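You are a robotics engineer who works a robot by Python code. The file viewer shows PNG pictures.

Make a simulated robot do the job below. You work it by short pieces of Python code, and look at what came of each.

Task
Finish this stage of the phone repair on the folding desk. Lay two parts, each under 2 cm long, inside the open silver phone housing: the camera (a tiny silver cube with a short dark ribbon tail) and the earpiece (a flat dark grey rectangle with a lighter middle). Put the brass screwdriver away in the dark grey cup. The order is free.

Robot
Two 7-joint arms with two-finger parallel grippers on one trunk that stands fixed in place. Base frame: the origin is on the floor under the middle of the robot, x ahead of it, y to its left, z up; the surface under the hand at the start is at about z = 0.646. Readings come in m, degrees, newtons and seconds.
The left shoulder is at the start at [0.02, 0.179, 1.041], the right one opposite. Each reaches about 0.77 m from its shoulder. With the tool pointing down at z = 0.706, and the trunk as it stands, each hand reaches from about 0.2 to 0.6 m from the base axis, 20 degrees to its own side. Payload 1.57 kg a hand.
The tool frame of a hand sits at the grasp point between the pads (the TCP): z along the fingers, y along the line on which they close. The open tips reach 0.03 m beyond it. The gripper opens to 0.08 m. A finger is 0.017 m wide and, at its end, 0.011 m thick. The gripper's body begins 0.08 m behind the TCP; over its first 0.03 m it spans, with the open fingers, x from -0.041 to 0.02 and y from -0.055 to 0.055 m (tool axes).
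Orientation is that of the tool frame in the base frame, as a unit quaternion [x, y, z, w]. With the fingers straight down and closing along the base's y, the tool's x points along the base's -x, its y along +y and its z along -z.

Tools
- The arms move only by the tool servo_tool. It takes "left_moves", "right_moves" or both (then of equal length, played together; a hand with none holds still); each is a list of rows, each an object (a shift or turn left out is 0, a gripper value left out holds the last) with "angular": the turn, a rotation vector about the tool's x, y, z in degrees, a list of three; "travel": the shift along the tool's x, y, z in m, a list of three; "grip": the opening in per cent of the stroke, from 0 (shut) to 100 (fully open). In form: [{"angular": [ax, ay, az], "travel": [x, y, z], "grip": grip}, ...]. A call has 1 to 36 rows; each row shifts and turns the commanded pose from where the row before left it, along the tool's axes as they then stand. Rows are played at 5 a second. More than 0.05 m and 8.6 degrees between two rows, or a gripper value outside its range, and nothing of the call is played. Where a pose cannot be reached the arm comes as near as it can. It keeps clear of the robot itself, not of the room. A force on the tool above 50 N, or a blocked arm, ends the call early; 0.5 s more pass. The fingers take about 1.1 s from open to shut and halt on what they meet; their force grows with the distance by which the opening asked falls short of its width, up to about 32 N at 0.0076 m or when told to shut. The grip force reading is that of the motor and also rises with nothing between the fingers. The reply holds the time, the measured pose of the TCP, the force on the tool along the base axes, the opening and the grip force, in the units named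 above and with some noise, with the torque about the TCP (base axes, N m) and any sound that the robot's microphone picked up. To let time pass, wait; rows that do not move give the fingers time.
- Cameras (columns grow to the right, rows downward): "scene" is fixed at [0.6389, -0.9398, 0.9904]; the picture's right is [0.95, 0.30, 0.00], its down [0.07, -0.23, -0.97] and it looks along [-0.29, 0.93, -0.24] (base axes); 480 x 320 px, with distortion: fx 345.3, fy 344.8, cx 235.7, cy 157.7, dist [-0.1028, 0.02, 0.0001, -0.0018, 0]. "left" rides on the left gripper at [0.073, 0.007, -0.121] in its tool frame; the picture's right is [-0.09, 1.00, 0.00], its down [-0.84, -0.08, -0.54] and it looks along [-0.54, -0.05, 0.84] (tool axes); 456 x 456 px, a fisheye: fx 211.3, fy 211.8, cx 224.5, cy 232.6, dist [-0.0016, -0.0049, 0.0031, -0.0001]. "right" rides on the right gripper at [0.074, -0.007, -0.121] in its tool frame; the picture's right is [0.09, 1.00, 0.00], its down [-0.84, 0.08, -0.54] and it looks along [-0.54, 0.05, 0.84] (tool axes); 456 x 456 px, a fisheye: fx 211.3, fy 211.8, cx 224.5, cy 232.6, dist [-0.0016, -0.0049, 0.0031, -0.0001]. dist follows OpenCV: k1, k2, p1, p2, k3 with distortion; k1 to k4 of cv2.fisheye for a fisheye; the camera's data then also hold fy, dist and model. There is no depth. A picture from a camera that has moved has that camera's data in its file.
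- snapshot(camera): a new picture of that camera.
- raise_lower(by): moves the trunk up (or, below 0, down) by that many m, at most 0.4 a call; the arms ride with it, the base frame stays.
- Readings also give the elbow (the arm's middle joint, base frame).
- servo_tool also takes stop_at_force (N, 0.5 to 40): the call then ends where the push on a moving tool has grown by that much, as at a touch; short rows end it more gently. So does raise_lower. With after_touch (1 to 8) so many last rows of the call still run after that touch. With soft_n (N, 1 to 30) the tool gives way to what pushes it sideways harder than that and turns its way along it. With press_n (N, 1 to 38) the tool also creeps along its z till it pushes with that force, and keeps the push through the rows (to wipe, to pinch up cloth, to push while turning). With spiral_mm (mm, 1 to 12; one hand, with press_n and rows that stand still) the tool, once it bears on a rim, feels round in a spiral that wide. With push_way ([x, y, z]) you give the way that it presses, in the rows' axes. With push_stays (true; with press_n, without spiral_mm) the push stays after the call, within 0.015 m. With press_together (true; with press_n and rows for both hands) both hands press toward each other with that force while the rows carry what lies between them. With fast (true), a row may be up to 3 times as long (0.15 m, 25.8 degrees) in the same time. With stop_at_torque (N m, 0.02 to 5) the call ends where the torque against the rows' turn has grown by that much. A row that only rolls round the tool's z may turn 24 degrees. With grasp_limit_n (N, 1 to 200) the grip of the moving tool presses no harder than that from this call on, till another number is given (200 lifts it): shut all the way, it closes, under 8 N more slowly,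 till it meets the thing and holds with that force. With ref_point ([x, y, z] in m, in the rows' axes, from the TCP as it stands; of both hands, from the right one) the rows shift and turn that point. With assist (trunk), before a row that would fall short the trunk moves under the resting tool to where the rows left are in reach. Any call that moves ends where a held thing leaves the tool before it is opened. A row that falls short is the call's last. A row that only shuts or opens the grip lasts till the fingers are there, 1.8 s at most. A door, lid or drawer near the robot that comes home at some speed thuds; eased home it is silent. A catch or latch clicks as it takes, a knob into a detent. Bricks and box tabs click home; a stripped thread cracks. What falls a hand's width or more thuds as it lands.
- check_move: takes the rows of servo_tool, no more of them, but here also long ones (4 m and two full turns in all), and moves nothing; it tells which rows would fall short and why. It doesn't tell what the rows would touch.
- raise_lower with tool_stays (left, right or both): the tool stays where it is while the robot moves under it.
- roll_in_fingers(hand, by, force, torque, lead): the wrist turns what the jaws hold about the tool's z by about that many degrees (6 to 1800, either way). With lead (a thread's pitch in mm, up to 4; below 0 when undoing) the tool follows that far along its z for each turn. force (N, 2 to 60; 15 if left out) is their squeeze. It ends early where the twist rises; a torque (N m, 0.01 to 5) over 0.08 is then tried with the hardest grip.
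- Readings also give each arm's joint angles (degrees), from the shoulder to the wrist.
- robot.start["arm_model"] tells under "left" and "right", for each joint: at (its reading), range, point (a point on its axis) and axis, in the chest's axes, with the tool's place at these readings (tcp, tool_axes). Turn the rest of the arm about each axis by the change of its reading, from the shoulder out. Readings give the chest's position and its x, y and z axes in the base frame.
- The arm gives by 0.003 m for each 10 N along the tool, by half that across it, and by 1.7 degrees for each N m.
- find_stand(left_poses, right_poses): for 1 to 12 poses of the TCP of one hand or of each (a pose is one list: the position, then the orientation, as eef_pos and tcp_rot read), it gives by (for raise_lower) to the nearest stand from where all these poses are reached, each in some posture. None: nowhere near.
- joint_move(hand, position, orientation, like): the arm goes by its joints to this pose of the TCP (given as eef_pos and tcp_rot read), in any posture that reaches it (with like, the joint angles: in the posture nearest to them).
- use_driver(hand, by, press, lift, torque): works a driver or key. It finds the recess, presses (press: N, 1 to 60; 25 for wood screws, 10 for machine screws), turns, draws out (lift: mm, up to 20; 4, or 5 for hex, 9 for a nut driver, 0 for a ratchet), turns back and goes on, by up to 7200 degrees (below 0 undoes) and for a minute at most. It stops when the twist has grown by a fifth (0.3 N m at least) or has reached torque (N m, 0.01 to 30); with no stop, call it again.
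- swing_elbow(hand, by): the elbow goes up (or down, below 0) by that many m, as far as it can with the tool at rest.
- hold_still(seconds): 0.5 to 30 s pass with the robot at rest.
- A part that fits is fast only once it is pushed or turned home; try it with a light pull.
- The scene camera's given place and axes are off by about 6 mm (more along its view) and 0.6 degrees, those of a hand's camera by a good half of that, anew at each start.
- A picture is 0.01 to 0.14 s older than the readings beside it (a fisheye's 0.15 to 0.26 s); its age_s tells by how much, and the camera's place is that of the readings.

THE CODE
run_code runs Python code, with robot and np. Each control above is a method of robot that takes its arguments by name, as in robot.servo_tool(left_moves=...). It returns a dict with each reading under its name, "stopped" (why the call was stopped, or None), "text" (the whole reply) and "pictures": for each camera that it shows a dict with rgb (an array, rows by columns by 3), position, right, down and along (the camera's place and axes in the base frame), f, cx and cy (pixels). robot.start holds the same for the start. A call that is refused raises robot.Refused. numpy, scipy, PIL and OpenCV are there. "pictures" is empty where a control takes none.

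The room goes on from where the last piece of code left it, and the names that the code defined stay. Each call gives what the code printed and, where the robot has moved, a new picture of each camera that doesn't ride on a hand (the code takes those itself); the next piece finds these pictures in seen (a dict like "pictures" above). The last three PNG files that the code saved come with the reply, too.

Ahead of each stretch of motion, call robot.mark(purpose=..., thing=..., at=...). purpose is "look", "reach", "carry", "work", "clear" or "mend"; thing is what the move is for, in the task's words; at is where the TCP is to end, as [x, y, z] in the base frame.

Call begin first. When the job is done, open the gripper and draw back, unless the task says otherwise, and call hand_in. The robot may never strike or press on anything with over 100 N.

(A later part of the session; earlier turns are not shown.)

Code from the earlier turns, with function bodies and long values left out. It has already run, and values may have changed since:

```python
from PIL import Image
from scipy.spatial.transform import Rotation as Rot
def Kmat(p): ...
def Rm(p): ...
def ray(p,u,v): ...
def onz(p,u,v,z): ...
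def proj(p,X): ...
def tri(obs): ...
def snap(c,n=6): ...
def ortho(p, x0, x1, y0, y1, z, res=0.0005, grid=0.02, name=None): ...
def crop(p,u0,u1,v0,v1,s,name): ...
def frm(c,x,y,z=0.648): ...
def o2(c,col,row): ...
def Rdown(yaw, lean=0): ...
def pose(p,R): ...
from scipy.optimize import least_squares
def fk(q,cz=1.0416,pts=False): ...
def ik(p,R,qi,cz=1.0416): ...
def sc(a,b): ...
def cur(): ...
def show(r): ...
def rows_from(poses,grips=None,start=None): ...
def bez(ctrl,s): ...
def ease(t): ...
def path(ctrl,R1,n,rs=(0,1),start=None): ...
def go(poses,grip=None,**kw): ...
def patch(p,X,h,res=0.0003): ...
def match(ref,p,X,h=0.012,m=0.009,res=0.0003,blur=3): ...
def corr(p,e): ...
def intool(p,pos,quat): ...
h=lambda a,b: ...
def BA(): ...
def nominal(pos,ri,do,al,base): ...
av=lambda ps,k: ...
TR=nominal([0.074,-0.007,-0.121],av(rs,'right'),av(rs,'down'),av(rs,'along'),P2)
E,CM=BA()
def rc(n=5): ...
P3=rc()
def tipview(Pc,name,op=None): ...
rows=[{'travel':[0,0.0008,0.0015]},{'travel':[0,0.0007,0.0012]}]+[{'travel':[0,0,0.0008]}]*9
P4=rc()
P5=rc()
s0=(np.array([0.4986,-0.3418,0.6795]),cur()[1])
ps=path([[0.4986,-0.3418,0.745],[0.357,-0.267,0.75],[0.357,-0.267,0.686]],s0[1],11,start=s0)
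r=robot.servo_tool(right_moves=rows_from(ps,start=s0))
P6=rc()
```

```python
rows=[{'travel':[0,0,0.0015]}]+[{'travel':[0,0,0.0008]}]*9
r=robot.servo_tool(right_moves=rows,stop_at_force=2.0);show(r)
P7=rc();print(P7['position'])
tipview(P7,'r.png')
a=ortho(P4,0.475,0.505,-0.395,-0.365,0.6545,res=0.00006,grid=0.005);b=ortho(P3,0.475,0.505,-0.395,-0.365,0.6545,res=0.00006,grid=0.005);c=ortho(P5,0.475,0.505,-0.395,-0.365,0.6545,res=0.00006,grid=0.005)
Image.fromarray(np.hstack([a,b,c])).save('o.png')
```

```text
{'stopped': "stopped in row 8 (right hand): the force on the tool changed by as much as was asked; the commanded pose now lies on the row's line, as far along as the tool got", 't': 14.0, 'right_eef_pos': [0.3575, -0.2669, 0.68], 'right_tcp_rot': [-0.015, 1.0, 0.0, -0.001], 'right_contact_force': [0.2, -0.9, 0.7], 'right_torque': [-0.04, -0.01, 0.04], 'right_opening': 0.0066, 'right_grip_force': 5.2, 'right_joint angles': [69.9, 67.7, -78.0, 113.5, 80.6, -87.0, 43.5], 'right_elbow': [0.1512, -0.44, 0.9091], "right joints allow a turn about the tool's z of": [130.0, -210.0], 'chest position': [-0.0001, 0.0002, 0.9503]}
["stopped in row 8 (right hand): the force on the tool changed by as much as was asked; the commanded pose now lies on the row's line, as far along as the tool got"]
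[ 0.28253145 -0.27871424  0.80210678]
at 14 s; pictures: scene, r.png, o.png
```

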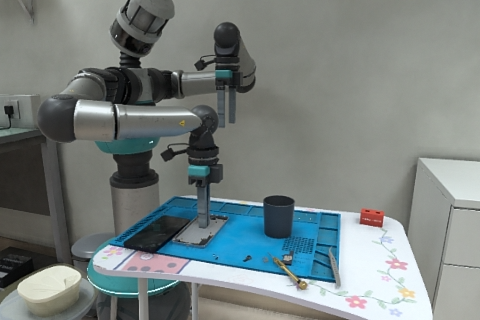

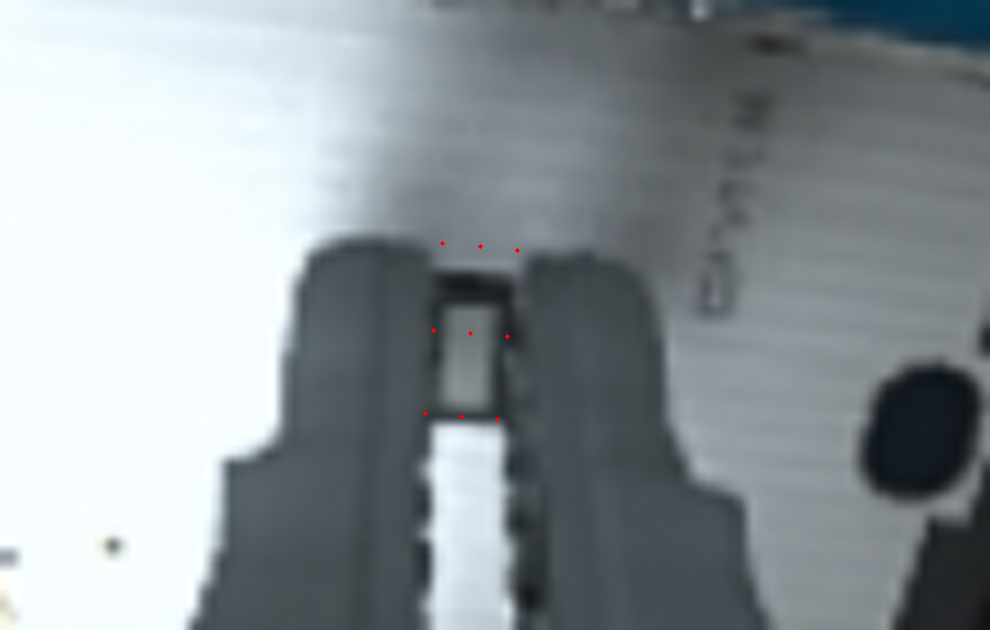

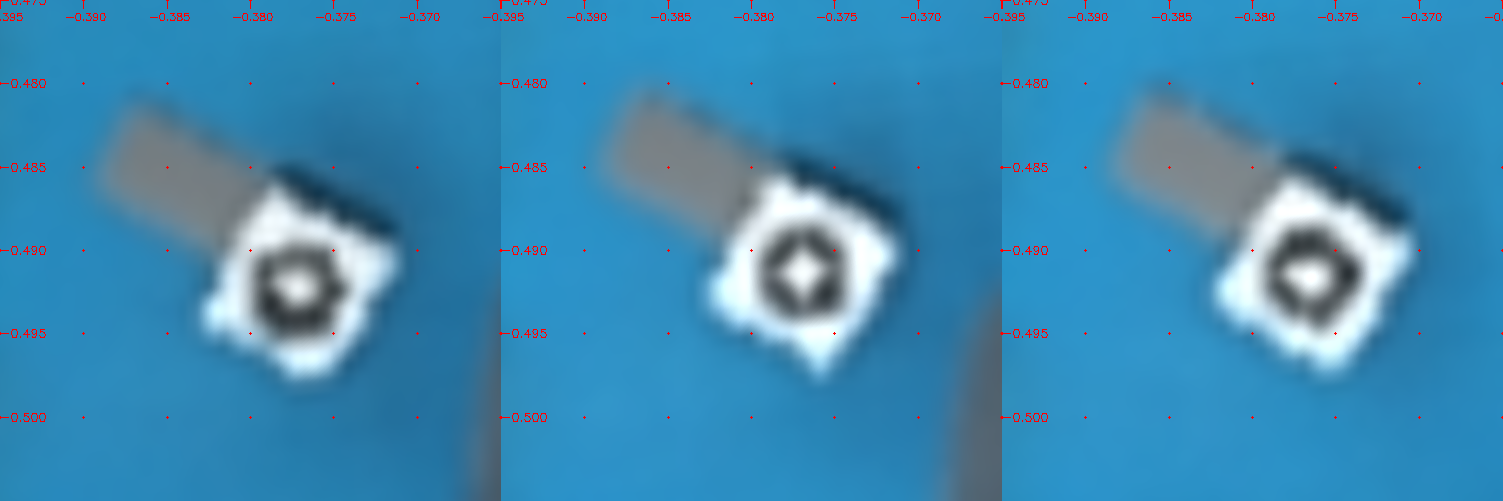

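```python
robot.mark(purpose='clear',thing='earpiece',at=[0.3574,-0.2665,0.681])
r=robot.servo_tool(right_moves=[{'grip':25}]);show(r)
tipview(rc(2),'r0.png')
if r['right_opening']>0.016:
    robot.mark(purpose='reach',thing='camera',at=[0.491,-0.3777,0.6795])
    s0=(np.array([0.3574,-0.2665,0.6808]),cur()[1])
    ps=path([[0.3574,-0.2665,0.745],[0.491,-0.3777,0.755],[0.491,-0.3777,0.689]],Rdown(59),13,rs=(0.08,0.92),start=s0)
    rows=rows_from(ps,start=s0);print(max(np.linalg.norm(a['angular']) for a in rows))
    print(robot.check_move(right_moves=rows)['text'])
    r=robot.servo_tool(right_moves=rows);show(r)
    P8=rc();print(P8['position'])
    tipview(P8,'r.png')
    Image.fromarray(P8['rgb']).resize((912,912),Image.LANCZOS).save('r2.png')
```

```text
{'stopped': None, 't': 14.5, 'right_eef_pos': [0.3574, -0.2669, 0.68], 'right_tcp_rot': [-0.015, 1.0, 0.0, -0.001], 'right_contact_force': [0.2, 0.2, 0.1], 'right_mean force': [-0.15, -0.11, -0.02], 'right_torque': [0.0, 0.0, 0.0], 'right_opening': 0.0196, 'right_grip_force': 0.0, 'right_joint angles': [69.9, 67.7, -78.0, 113.5, 80.6, -87.0, 43.5], 'right_elbow': [0.1512, -0.44, 0.9091], "right joints allow a turn about the tool's z of": [130.0, -210.0], 'chest position': [-0.0001, 0.0002, 0.9503]}
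6.936051748575919
every row is in reach
{'stopped': None, 't': 17.6, 'right_eef_pos': [0.4911, -0.3794, 0.6882], 'right_tcp_rot': [-0.495, 0.869, -0.003, -0.001], 'right_contact_force': [-0.1, 1.2, 0.5], 'right_torque': [-0.01, 0.01, -0.02], 'right_opening': 0.0196, 'right_grip_force': 0.1, 'right_joint angles': [76.1, 50.8, -75.3, 60.0, 80.2, -88.8, -51.2], 'right_elbow': [0.2192, -0.3893, 0.9095], "right joints allow a turn about the tool's z of": [220.0, -120.0], 'chest position': [-0.0001, 0.0002, 0.9503]}
[ 0.45932126 -0.44812866  0.80911705]
at 18 s; pictures: scene, r0.png, r.png, r2.png
```

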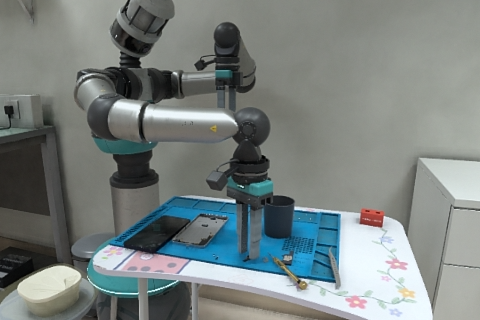

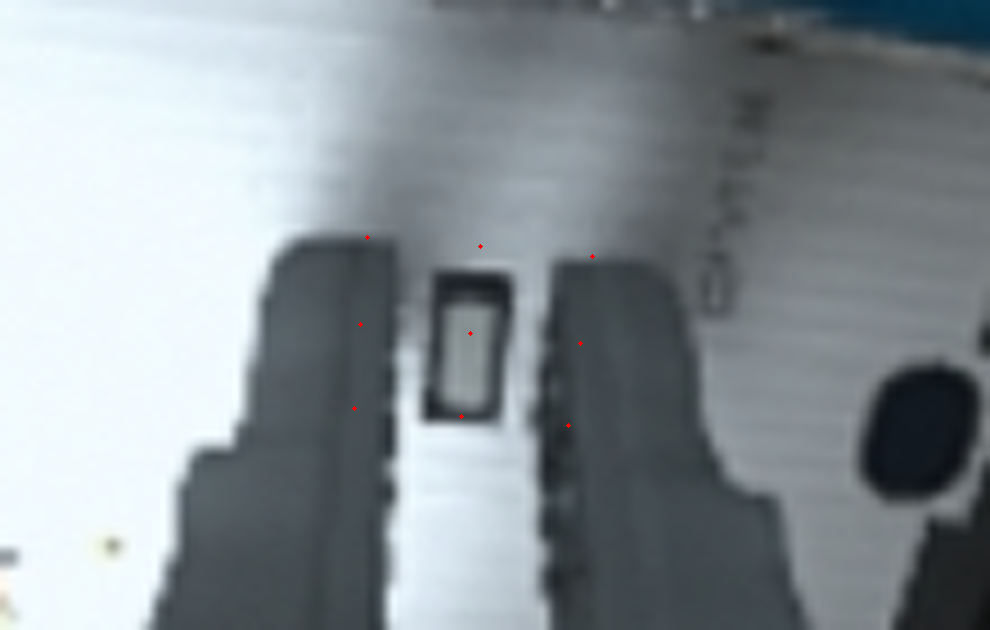

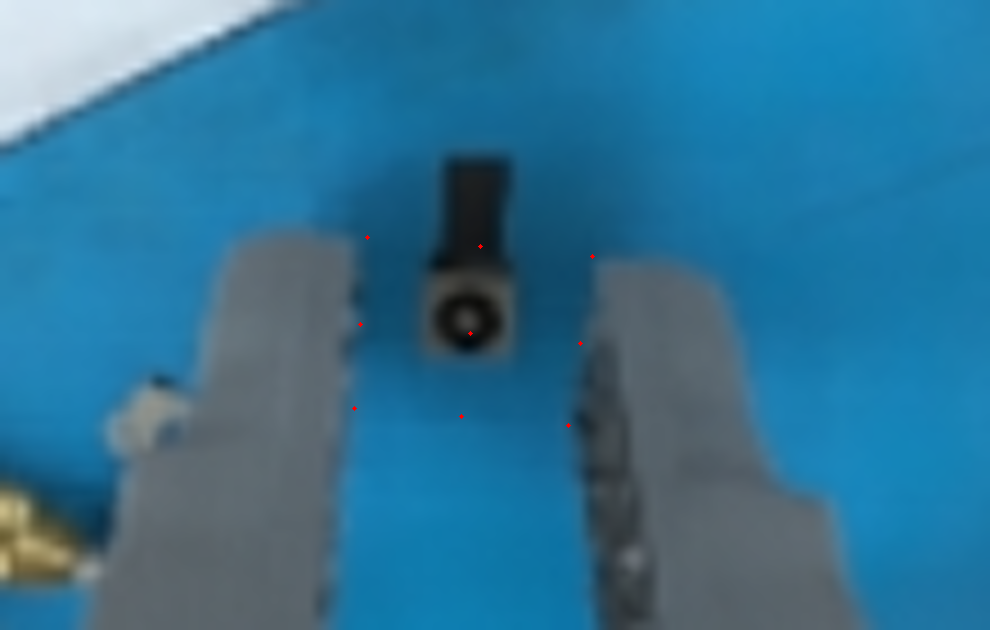

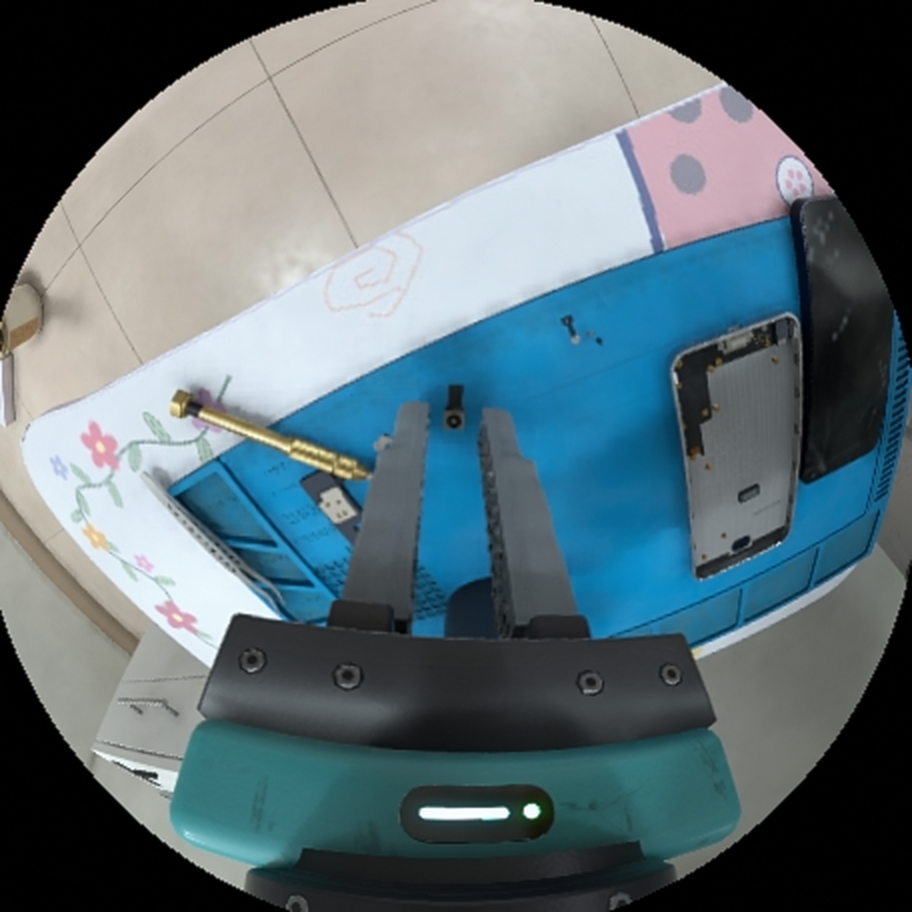

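```python
rows=[{'travel':[0,-0.0002,0.0035]},{'travel':[0,-0.0002,0.0025]},{'travel':[0,0,0.0015]},{'travel':[0,0,0.0008]}]
r=robot.servo_tool(right_moves=rows,stop_at_force=2.5);show(r)
tipview(rc(2),'r0.png')
if r['right_eef_pos'][2]<0.6822:
    r=robot.servo_tool(right_moves=[{'grip':0}],grasp_limit_n=7);show(r)
P9=rc();tipview(P9,'r.png')
ortho(P9,0.50,0.63,-0.47,-0.32,0.655,res=0.00015,grid=0.01,name='o.png')
```

```text
{'stopped': None, 't': 18.8, 'right_eef_pos': [0.4916, -0.3783, 0.6807], 'right_tcp_rot': [-0.494, 0.87, -0.003, -0.001], 'right_contact_force': [0.1, -0.6, 0.9], 'right_torque': [-0.01, -0.02, -0.02], 'right_opening': 0.0196, 'right_grip_force': 0.0, 'right_joint angles': [75.2, 50.5, -75.3, 59.4, 80.0, -87.8, -51.4], 'right_elbow': [0.2204, -0.3875, 0.9032], "right joints allow a turn about the tool's z of": [220.0, -120.0], 'chest position': [-0.0001, 0.0002, 0.9503]}
{'stopped': None, 't': 20.0, 'right_eef_pos': [0.4916, -0.3783, 0.6806], 'right_tcp_rot': [-0.494, 0.87, -0.003, -0.001], 'right_contact_force': [-0.1, 0.2, -0.3], 'right_mean force': [0.13, -0.02, 0.02], 'right_torque': [-0.03, 0.0, -0.01], 'right_opening': 0.0074, 'right_grip_force': 7.5, 'right_joint angles': [75.1, 50.5, -75.3, 59.4, 80.0, -87.8, -51.4], 'right_elbow': [0.2204, -0.3875, 0.9032], "right joints allow a turn about the tool's z of": [220.0, -120.0], 'chest position': [-0.0001, 0.0002, 0.9503]}
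at 20 s; pictures: scene, r0.png, r.png, o.png
```

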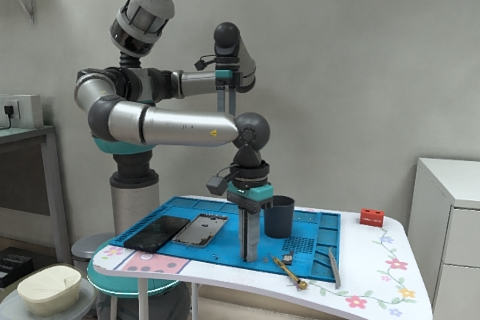

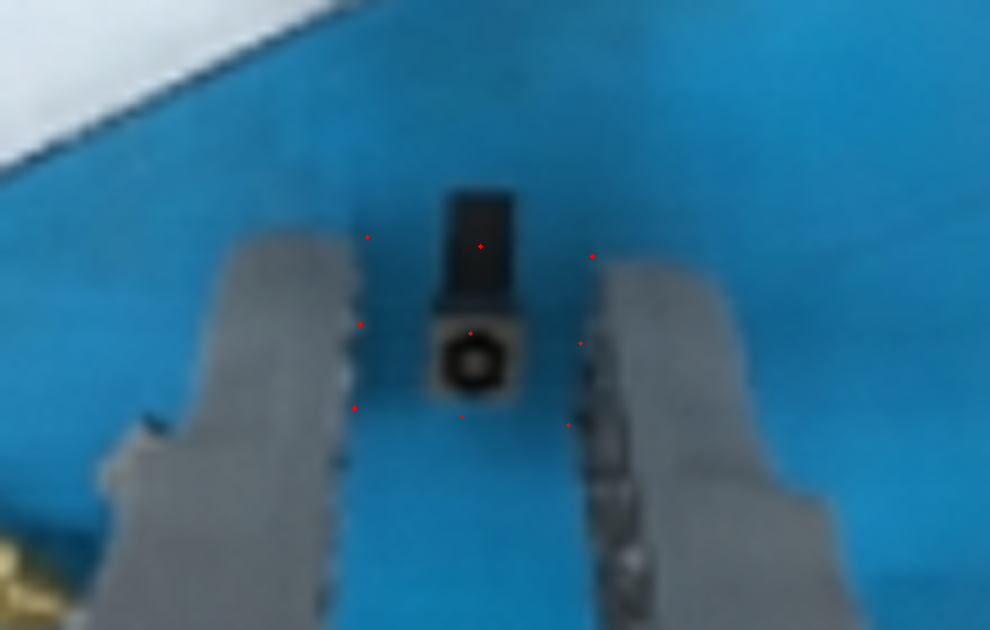

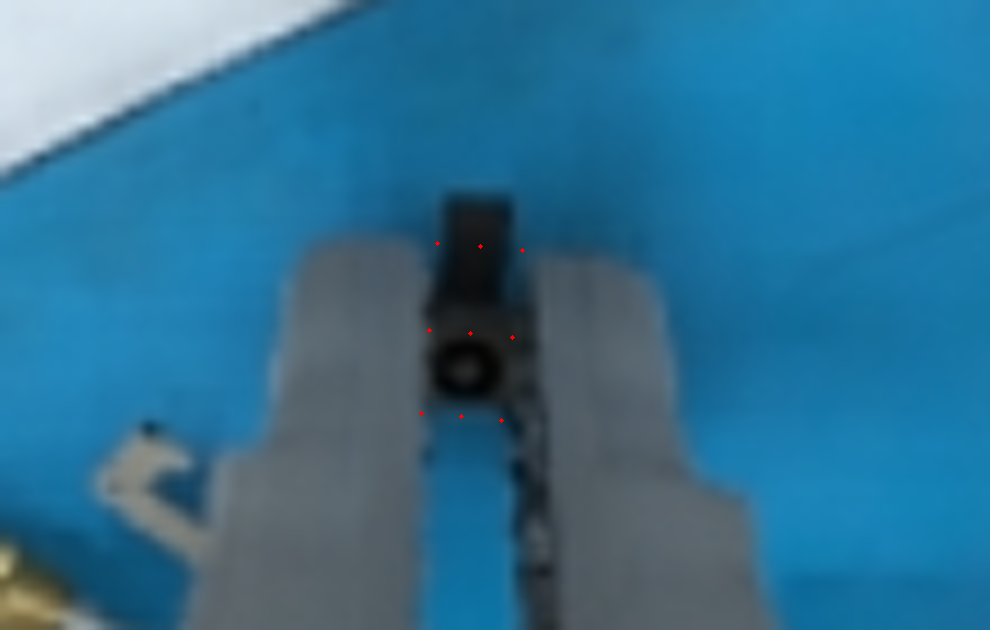

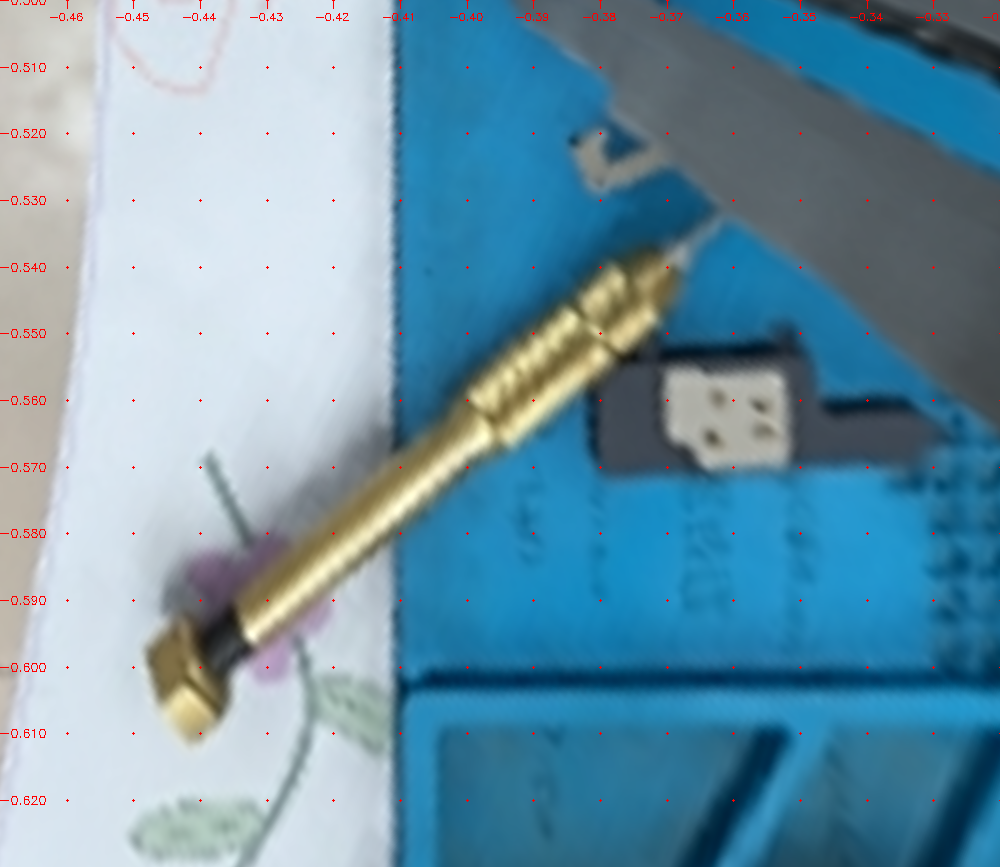

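```python
robot.mark(purpose='carry',thing='camera',at=[0.354,-0.298,0.682])
s0=(np.array([0.4914,-0.3783,0.6806]),cur()[1])
ps=path([[0.4914,-0.3783,0.745],[0.354,-0.298,0.75],[0.354,-0.298,0.6855]],Rdown(88),11,rs=(0.1,0.9),start=s0)
rows=rows_from(ps,start=s0)
r=robot.servo_tool(right_moves=rows);show(r)
P10=rc();tipview(P10,'r.png')
Image.fromarray(P10['rgb']).resize((912,912),Image.LANCZOS).save('r2.png')
```

```text
{'stopped': None, 't': 22.7, 'right_eef_pos': [0.3548, -0.2986, 0.6868], 'right_tcp_rot': [-0.694, 0.72, 0.0, 0.004], 'right_contact_force': [0.7, 1.1, 0.1], 'right_torque': [0.04, -0.01, 0.02], 'right_opening': 0.0074, 'right_grip_force': 7.5, 'right_joint angles': [69.6, 72.6, -76.9, 112.9, 82.0, -86.1, -48.0], 'right_elbow': [0.13, -0.4518, 0.9152], "right joints allow a turn about the tool's z of": [220.0, -120.0], 'chest position': [0.0006, -0.0003, 0.9503]}
at 23 s; pictures: scene, r.png, r2.png
```

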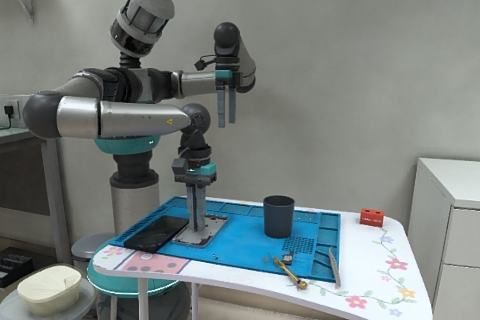

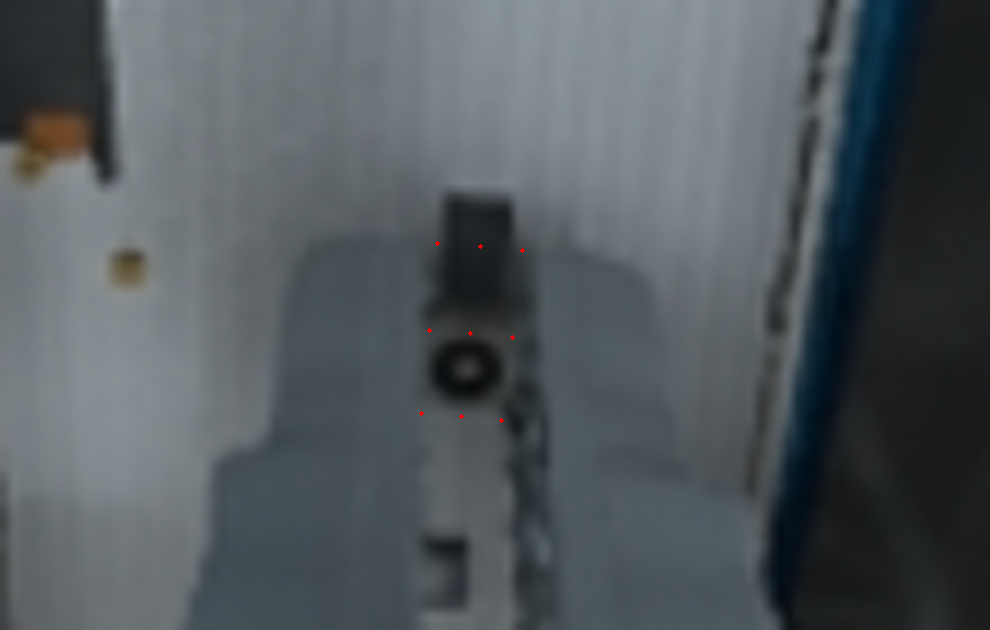

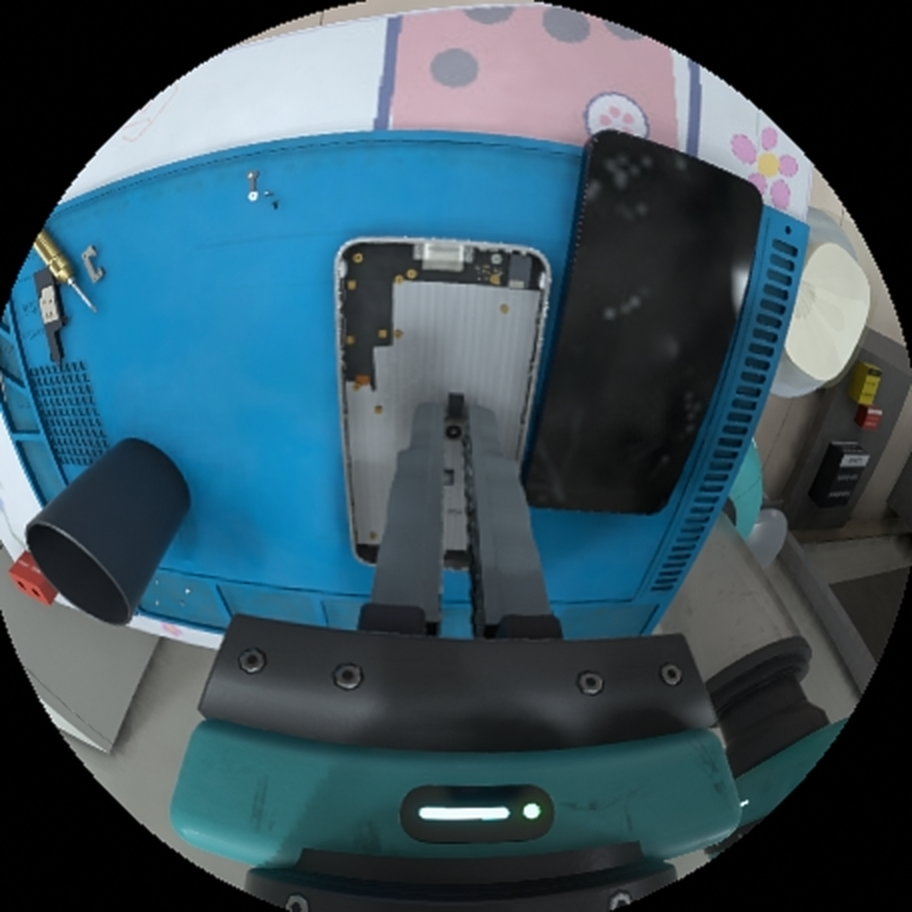

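```python
rows=[{'travel':[0,0,0.0015]}]+[{'travel':[0,0,0.0007]}]*7
r=robot.servo_tool(right_moves=rows,stop_at_force=1.8);show(r)
P11=rc();tipview(P11,'r.png')
# cup rim fit
from scipy.spatial import cKDTree
def rimfit():
    obs=[(CM['R2'],[h(588,541),h(600,509),h(635,480),h(678,470),h(712,482),h(725,510),h(711,548),h(672,577),h(630,586),h(599,573)]),
         (P10,[h(27,535),h(45,522),h(85,535),h(118,570),h(132,605),h(115,623),h(75,608),h(40,570)]),
         (CM['S'],[sc(335,158),sc(648,168),sc(492,103),sc(490,218)])]
    def f(x):
        r=[];a=np.linspace(0,2*np.pi,2000);C=np.stack([x[0]+x[3]*np.cos(a),x[1]+x[3]*np.sin(a),np.full_like(a,x[2])],1)
        for p,us in obs: r+=list(cKDTree(proj(p,C)).query(np.array(us))[0])
        return r
    s=least_squares(f,[0.518,-0.243,0.722,0.033],diff_step=1e-4);print(np.round(s.x,4),np.round(s.fun,1));return s.x
CUP=rimfit()
print('base',[np.round(np.hypot(*(onz(CM['R2'],*h(*q),0.6495)[:2]-CUP[:2])),4) for q in[(558,440),(575,410),(610,397),(635,402)]])
print('tip',tri([(P10,*h(96,311)),(CM['S'],*sc(378,673)),(CM['R1'],170+326/4-.4,60+762/4-.4)]))
print('cap',tri([(P8,*h(180,403)),(CM['S'],*sc(730,1003)),(CM['R2'],*h(277,529))]))
print('neck',tri([(P8,*h(199,412)),(CM['S'],*sc(683,955)),(CM['R2'],*h(291,519))]))
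ims=[ortho(p,0.51,0.62,-0.46,-0.34,0.655,res=0.00022,grid=0.01) for p in (CM['R2'],P5,P8,CM['R1'])]
Image.fromarray(np.vstack([np.hstack(ims[:2]),np.hstack(ims[2:])])).save('o.png')
```

```text
{'stopped': "stopped in row 8 (right hand): the force on the tool changed by as much as was asked; the commanded pose now lies on the row's line, as far along as the tool got", 't': 24.9, 'right_eef_pos': [0.3538, -0.2986, 0.6799], 'right_tcp_rot': [-0.694, 0.72, 0.0, 0.004], 'right_contact_force': [-0.6, 0.3, 0.5], 'right_torque': [-0.02, -0.03, 0.02], 'right_opening': 0.0074, 'right_grip_force': 7.7, 'right_joint angles': [69.0, 72.5, -77.1, 112.6, 81.5, -85.3, -48.1], 'right_elbow': [0.1294, -0.4492, 0.9179], "right joints allow a turn about the tool's z of": [220.0, -120.0], 'chest position': [0.0006, -0.0003, 0.9503]}
["stopped in row 8 (right hand): the force on the tool changed by as much as was asked; the commanded pose now lies on the row's line, as far along as the tool got"]
[ 0.5236 -0.2493  0.7219  0.0336] [0.5 1.  0.7 1.2 2.1 0.2 1.1 0.4 0.  1.3 0.4 1.6 3.2 2.7 0.  0.3 2.4 1.6
 0.6 0.9 0.4 0.2]
base [np.float64(0.0321), np.float64(0.0334), np.float64(0.0312), np.float64(0.0298)]
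tip (array([ 0.52168572, -0.35228561,  0.65514779]), [array([-0.9, -1. ]), array([ 0.3, -0.1]), array([ 0.6, -0.5])])
cap (array([ 0.59899458, -0.44348234,  0.65591775]), [array([ 0.3, -0.3]), array([-0.2,  0.1]), array([0.1, 0.5])])
neck (array([ 0.59024668, -0.43357825,  0.65650523]), [array([ 2.1, -0.1]), array([-0. ,  0.4]), array([-0.9,  1.5])])
at 25 s; pictures: scene, r.png, o.png
```

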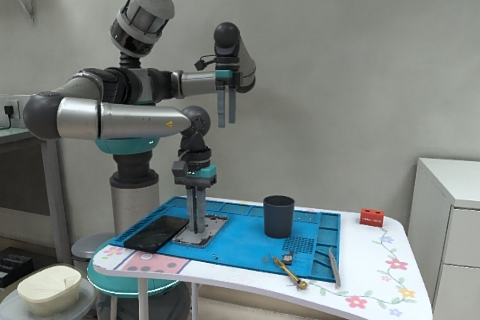

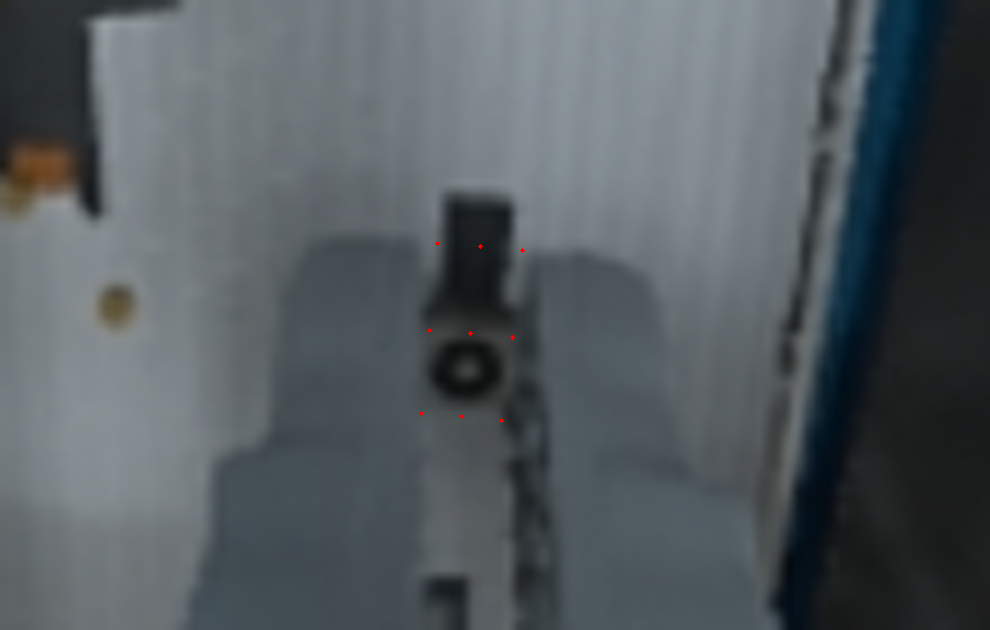

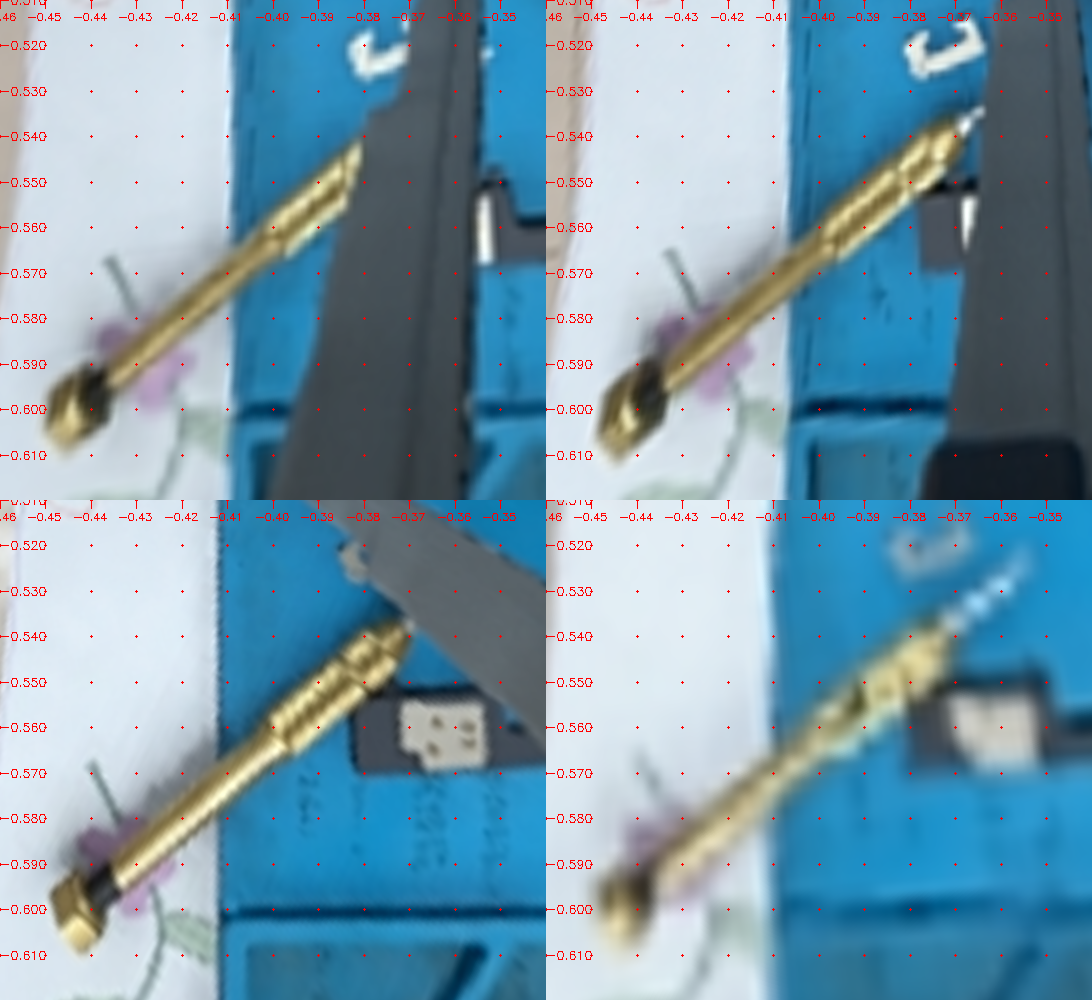

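```python
SD0=np.array([0.522,-0.352,0.654]);SU=np.array([0.649,-0.761,0])
s0=(np.array([0.3542,-0.2986,0.6805]),cur()[1])
for g in (0.088,0.093):
  for al in (14,16,18,20,22):
    R=Rdown(130.4,-al);tz=R.apply([0,0,1]);tip=SD0+g*SU;tip[2]=0.650;p=tip-0.03*tz
    ps=path([[0.354,-0.2986,0.75],p-0.08*tz,p],R,16,rs=(0.08,0.85),start=s0)
    print(g,al,round(np.linalg.norm(p-0.21*tz-[0.02,-0.179,0.9503]),3),robot.check_move(right_moves=rows_from(ps,start=s0))['text'])
```

```text
0.088 14 0.561 every row is in reach
0.088 16 0.554 every row is in reach
0.088 18 0.548 every row is in reach
0.088 20 0.541 every row is in reach
0.088 22 0.535 every row is in reach
0.093 14 0.565 right hand would fall short: row 16 (row 16: the arm is stretched; short by 0.004 m and 0.0 degrees; no clear posture reaches the last pose from here; it does with the tool turned by [-1.0, -15.0, 3.0] degrees about the base axes; with assist the robot looks for a place from which the rows are in reach)
0.093 16 0.559 every row is in reach
0.093 18 0.552 every row is in reach
0.093 20 0.546 every row is in reach
0.093 22 0.539 every row is in reach
at 25 s; pictures: scene
```

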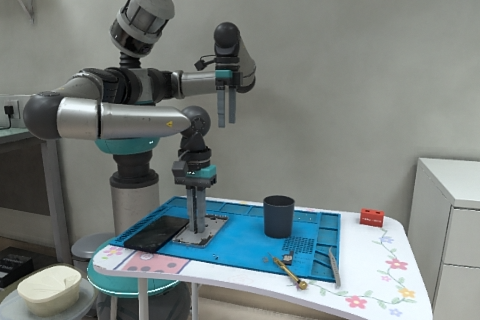

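```python
robot.mark(purpose='clear',thing='camera',at=[0.3542,-0.2986,0.6805])
r=robot.servo_tool(right_moves=[{'grip':25}]);show(r)
RG_=Rdown(130.4,-19);tz=RG_.apply([0,0,1]);tip=SD0+0.093*SU;tip[2]=0.651;pg=tip-0.03*tz
if r['right_opening']>0.016:
    robot.mark(purpose='reach',thing='brass screwdriver',at=[float(a) for a in pg])
    ps=path([[0.3542,-0.2986,0.755],pg-0.085*tz,pg-0.02*tz],RG_,13,rs=(0.08,0.9),start=s0)
    rows=rows_from(ps,start=s0)
    r=robot.servo_tool(right_moves=rows);show(r)
    P12=rc();print(P12['position'],pg-0.02*tz)
    tipview(P12,'r.png')
    Image.fromarray(P12['rgb']).resize((912,912),Image.LANCZOS).save('r2.png')
    ortho(P12,0.50,0.63,-0.47,-0.32,0.654,res=0.00015,grid=0.01,name='o.png')
```

```text
{'stopped': None, 't': 25.5, 'right_eef_pos': [0.3538, -0.2986, 0.6798], 'right_tcp_rot': [-0.694, 0.72, 0.0, 0.004], 'right_contact_force': [-0.7, 0.0, -0.9], 'right_mean force': [-0.35, -0.29, -0.12], 'right_torque': [0.0, 0.0, 0.02], 'right_opening': 0.0197, 'right_grip_force': 0.1, 'right_joint angles': [69.0, 72.5, -77.1, 112.6, 81.5, -85.3, -48.1], 'right_elbow': [0.1294, -0.4492, 0.9179], "right joints allow a turn about the tool's z of": [220.0, -120.0], 'chest position': [0.0006, -0.0003, 0.9503]}
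{'stopped': None, 't': 28.5, 'right_eef_pos': [0.5704, -0.4086, 0.6982], 'right_tcp_rot': [0.896, -0.413, 0.148, 0.069], 'right_contact_force': [-0.4, 0.3, 0.5], 'right_torque': [0.02, 0.01, 0.02], 'right_opening': 0.0197, 'right_grip_force': 0.2, 'right_joint angles': [79.1, 40.0, -76.9, 43.9, 64.7, -77.1, -125.4], 'right_elbow': [0.2574, -0.3456, 0.9091], "right joints allow a turn about the tool's z of": [300.0, -40.0], 'chest position': [0.0006, -0.0003, 0.9503]}
[ 0.59832579 -0.42903223  0.83726035] [ 0.57180664 -0.41037637  0.69827593]
at 29 s; pictures: scene, r.png, r2.png, o.png
```

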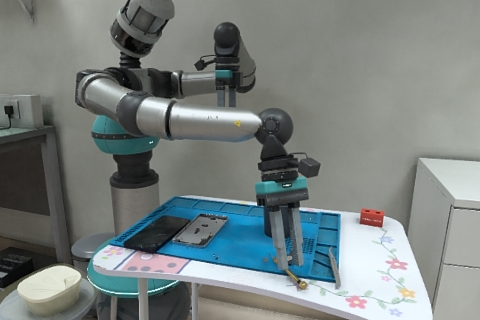

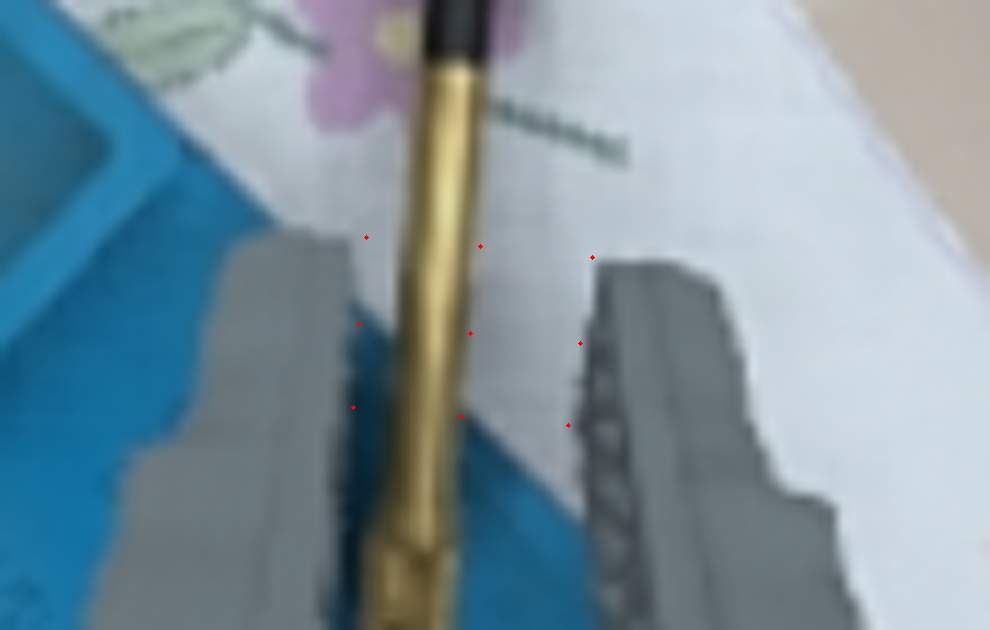

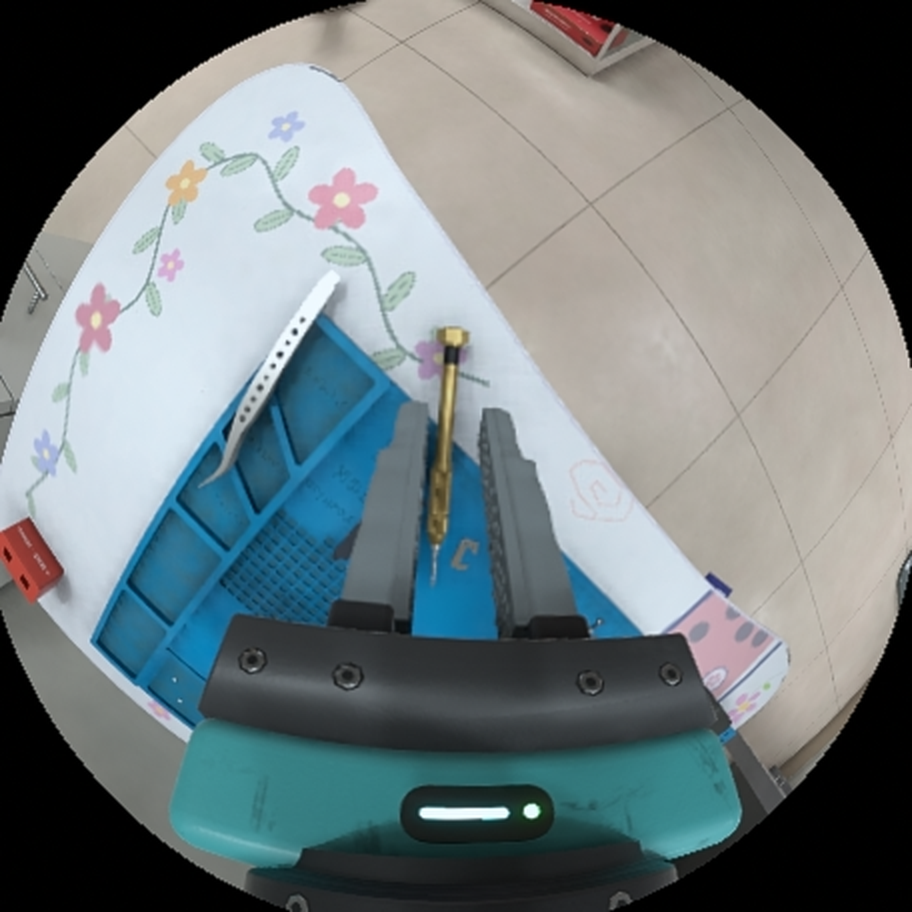

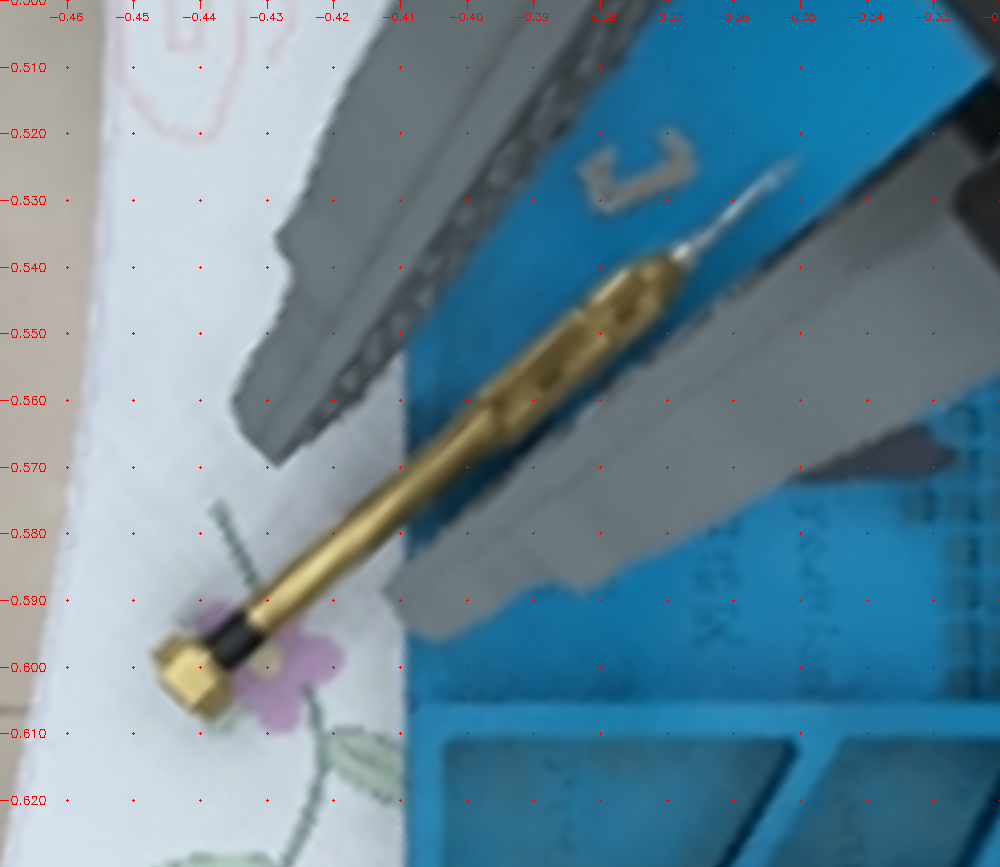

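```python
TC=corr(TR,E['right'])
def tcp_from(Pc):
    R=Rot.from_matrix(Rm(Pc).T@Rm(TC));return Pc['position']-R.apply(TC['position']),R
p,R=tcp_from(P12);print(p)
a=R.inv().apply(np.array([0.5243,-0.351,0.654])-p);b=R.inv().apply(np.array([0.5938,-0.432,0.654])-p);print(a,b)
m=a+(b-a)/np.linalg.norm(b-a)*0.093;print(m)
dy=float(m[1]);dx=float(np.clip(m[0],-0.002,0.002))
rows=[{'travel':[dx/2,dy/2,0.005]},{'travel':[dx/2,dy/2,0.005]},{'travel':[0,0,0.004]},{'travel':[0,0,0.002]}]+[{'travel':[0,0,0.0009]}]*9
r=robot.servo_tool(right_moves=rows,stop_at_force=2.2);show(r)
P13=rc();print(tcp_from(P13)[0]);tipview(P13,'r.png')
crop(snap('scene'),260,330,235,305,12,'s.png')
```

```text
[ 0.56976146 -0.40872417  0.69858629]
[-0.08383236 -0.00290401  0.01872067] [ 0.01727614 -0.00327883  0.05289932]
[ 0.00426947 -0.00323061  0.04850255]
{'stopped': "stopped in row 9 (right hand): the force on the tool changed by as much as was asked; the commanded pose now lies on the row's line, as far along as the tool got", 't': 30.8, 'right_eef_pos': [0.5796, -0.4149, 0.6821], 'right_tcp_rot': [0.896, -0.413, 0.148, 0.068], 'right_contact_force': [0.4, 0.3, 0.0], 'right_torque': [-0.02, -0.04, 0.02], 'right_opening': 0.0197, 'right_grip_force': 0.1, 'right_joint angles': [78.3, 35.6, -76.5, 34.7, 64.8, -73.6, -129.6], 'right_elbow': [0.2678, -0.3281, 0.9052], "right joints allow a turn about the tool's z of": [310.0, -40.0], 'chest position': [0.0006, -0.0003, 0.9503]}
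["stopped in row 9 (right hand): the force on the tool changed by as much as was asked; the commanded pose now lies on the row's line, as far along as the tool got"]
[ 0.57741894 -0.41238321  0.68108132]
at 31 s; pictures: scene, r.png, s.png
```

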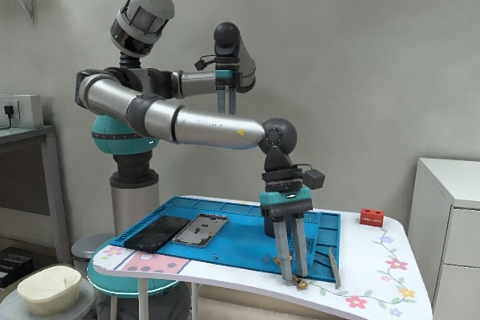

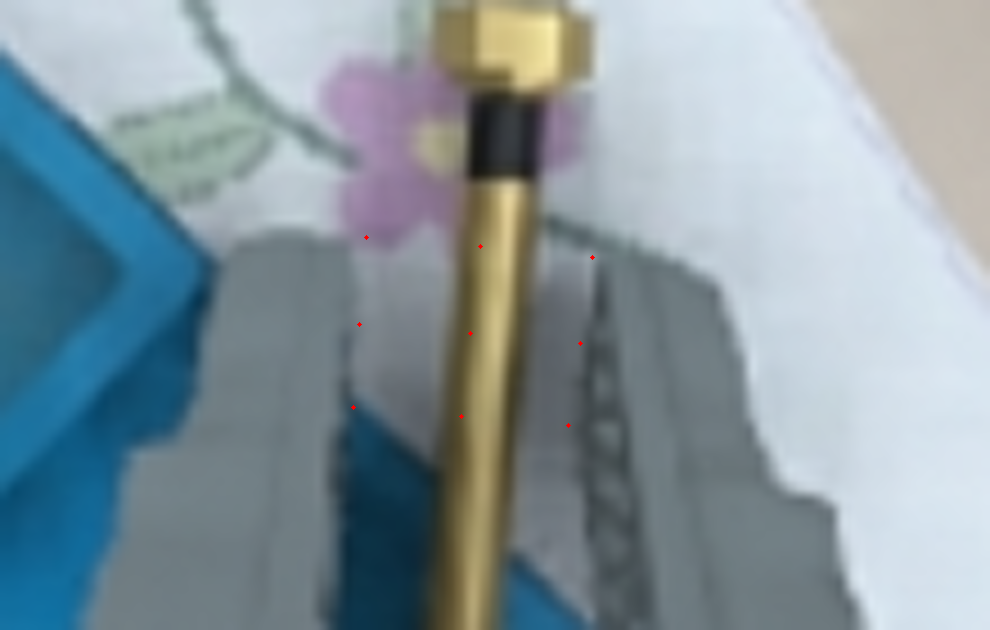

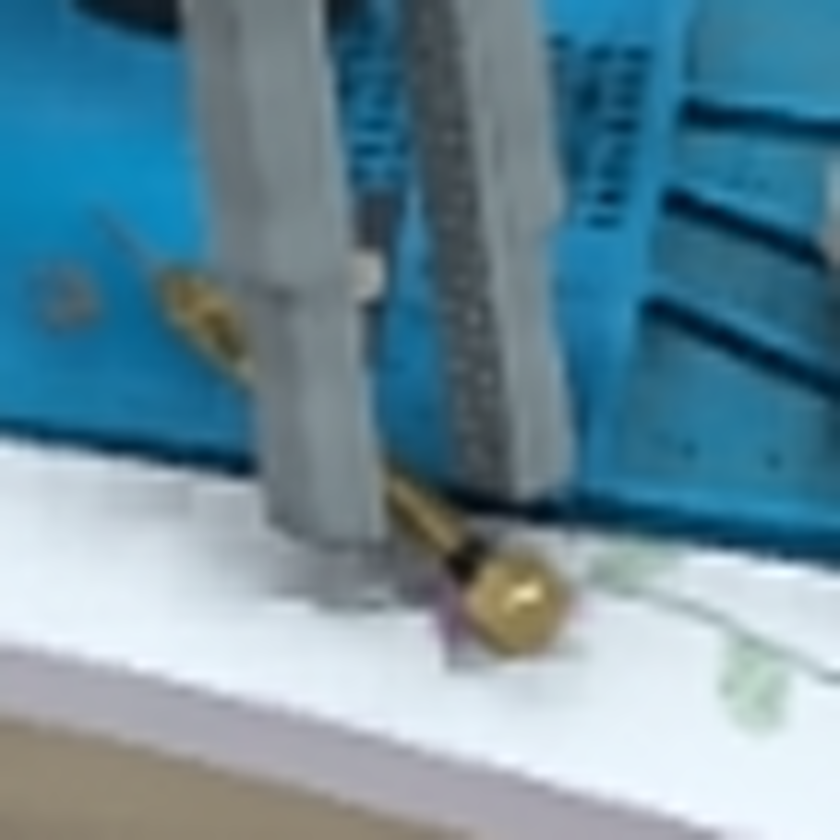

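```python
r=robot.servo_tool(right_moves=[{'travel':[0,0.0013,0],'grip':0},{'grip':0}],grasp_limit_n=22);show(r)
P14=rc();print(tcp_from(P14)[0]);tipview(P14,'r.png')
crop(snap('scene'),260,330,235,305,12,'s.png')
crop(P14,180,280,170,330,6,'r2.png')
```

```text
{'stopped': None, 't': 31.6, 'right_eef_pos': [0.5786, -0.4147, 0.6822], 'right_tcp_rot': [0.896, -0.414, 0.147, 0.069], 'right_contact_force': [-0.6, 0.1, -0.3], 'right_torque': [-0.03, 0.0, 0.01], 'right_opening': 0.0055, 'right_grip_force': 23.9, 'right_joint angles': [78.3, 35.7, -76.4, 34.7, 64.7, -73.7, -129.6], 'right_elbow': [0.2678, -0.3281, 0.9052], "right joints allow a turn about the tool's z of": [310.0, -40.0], 'chest position': [0.0006, -0.0003, 0.9503]}
[ 0.57801647 -0.41439327  0.68114319]
at 32 s; pictures: scene, r.png, s.png, r2.png
```

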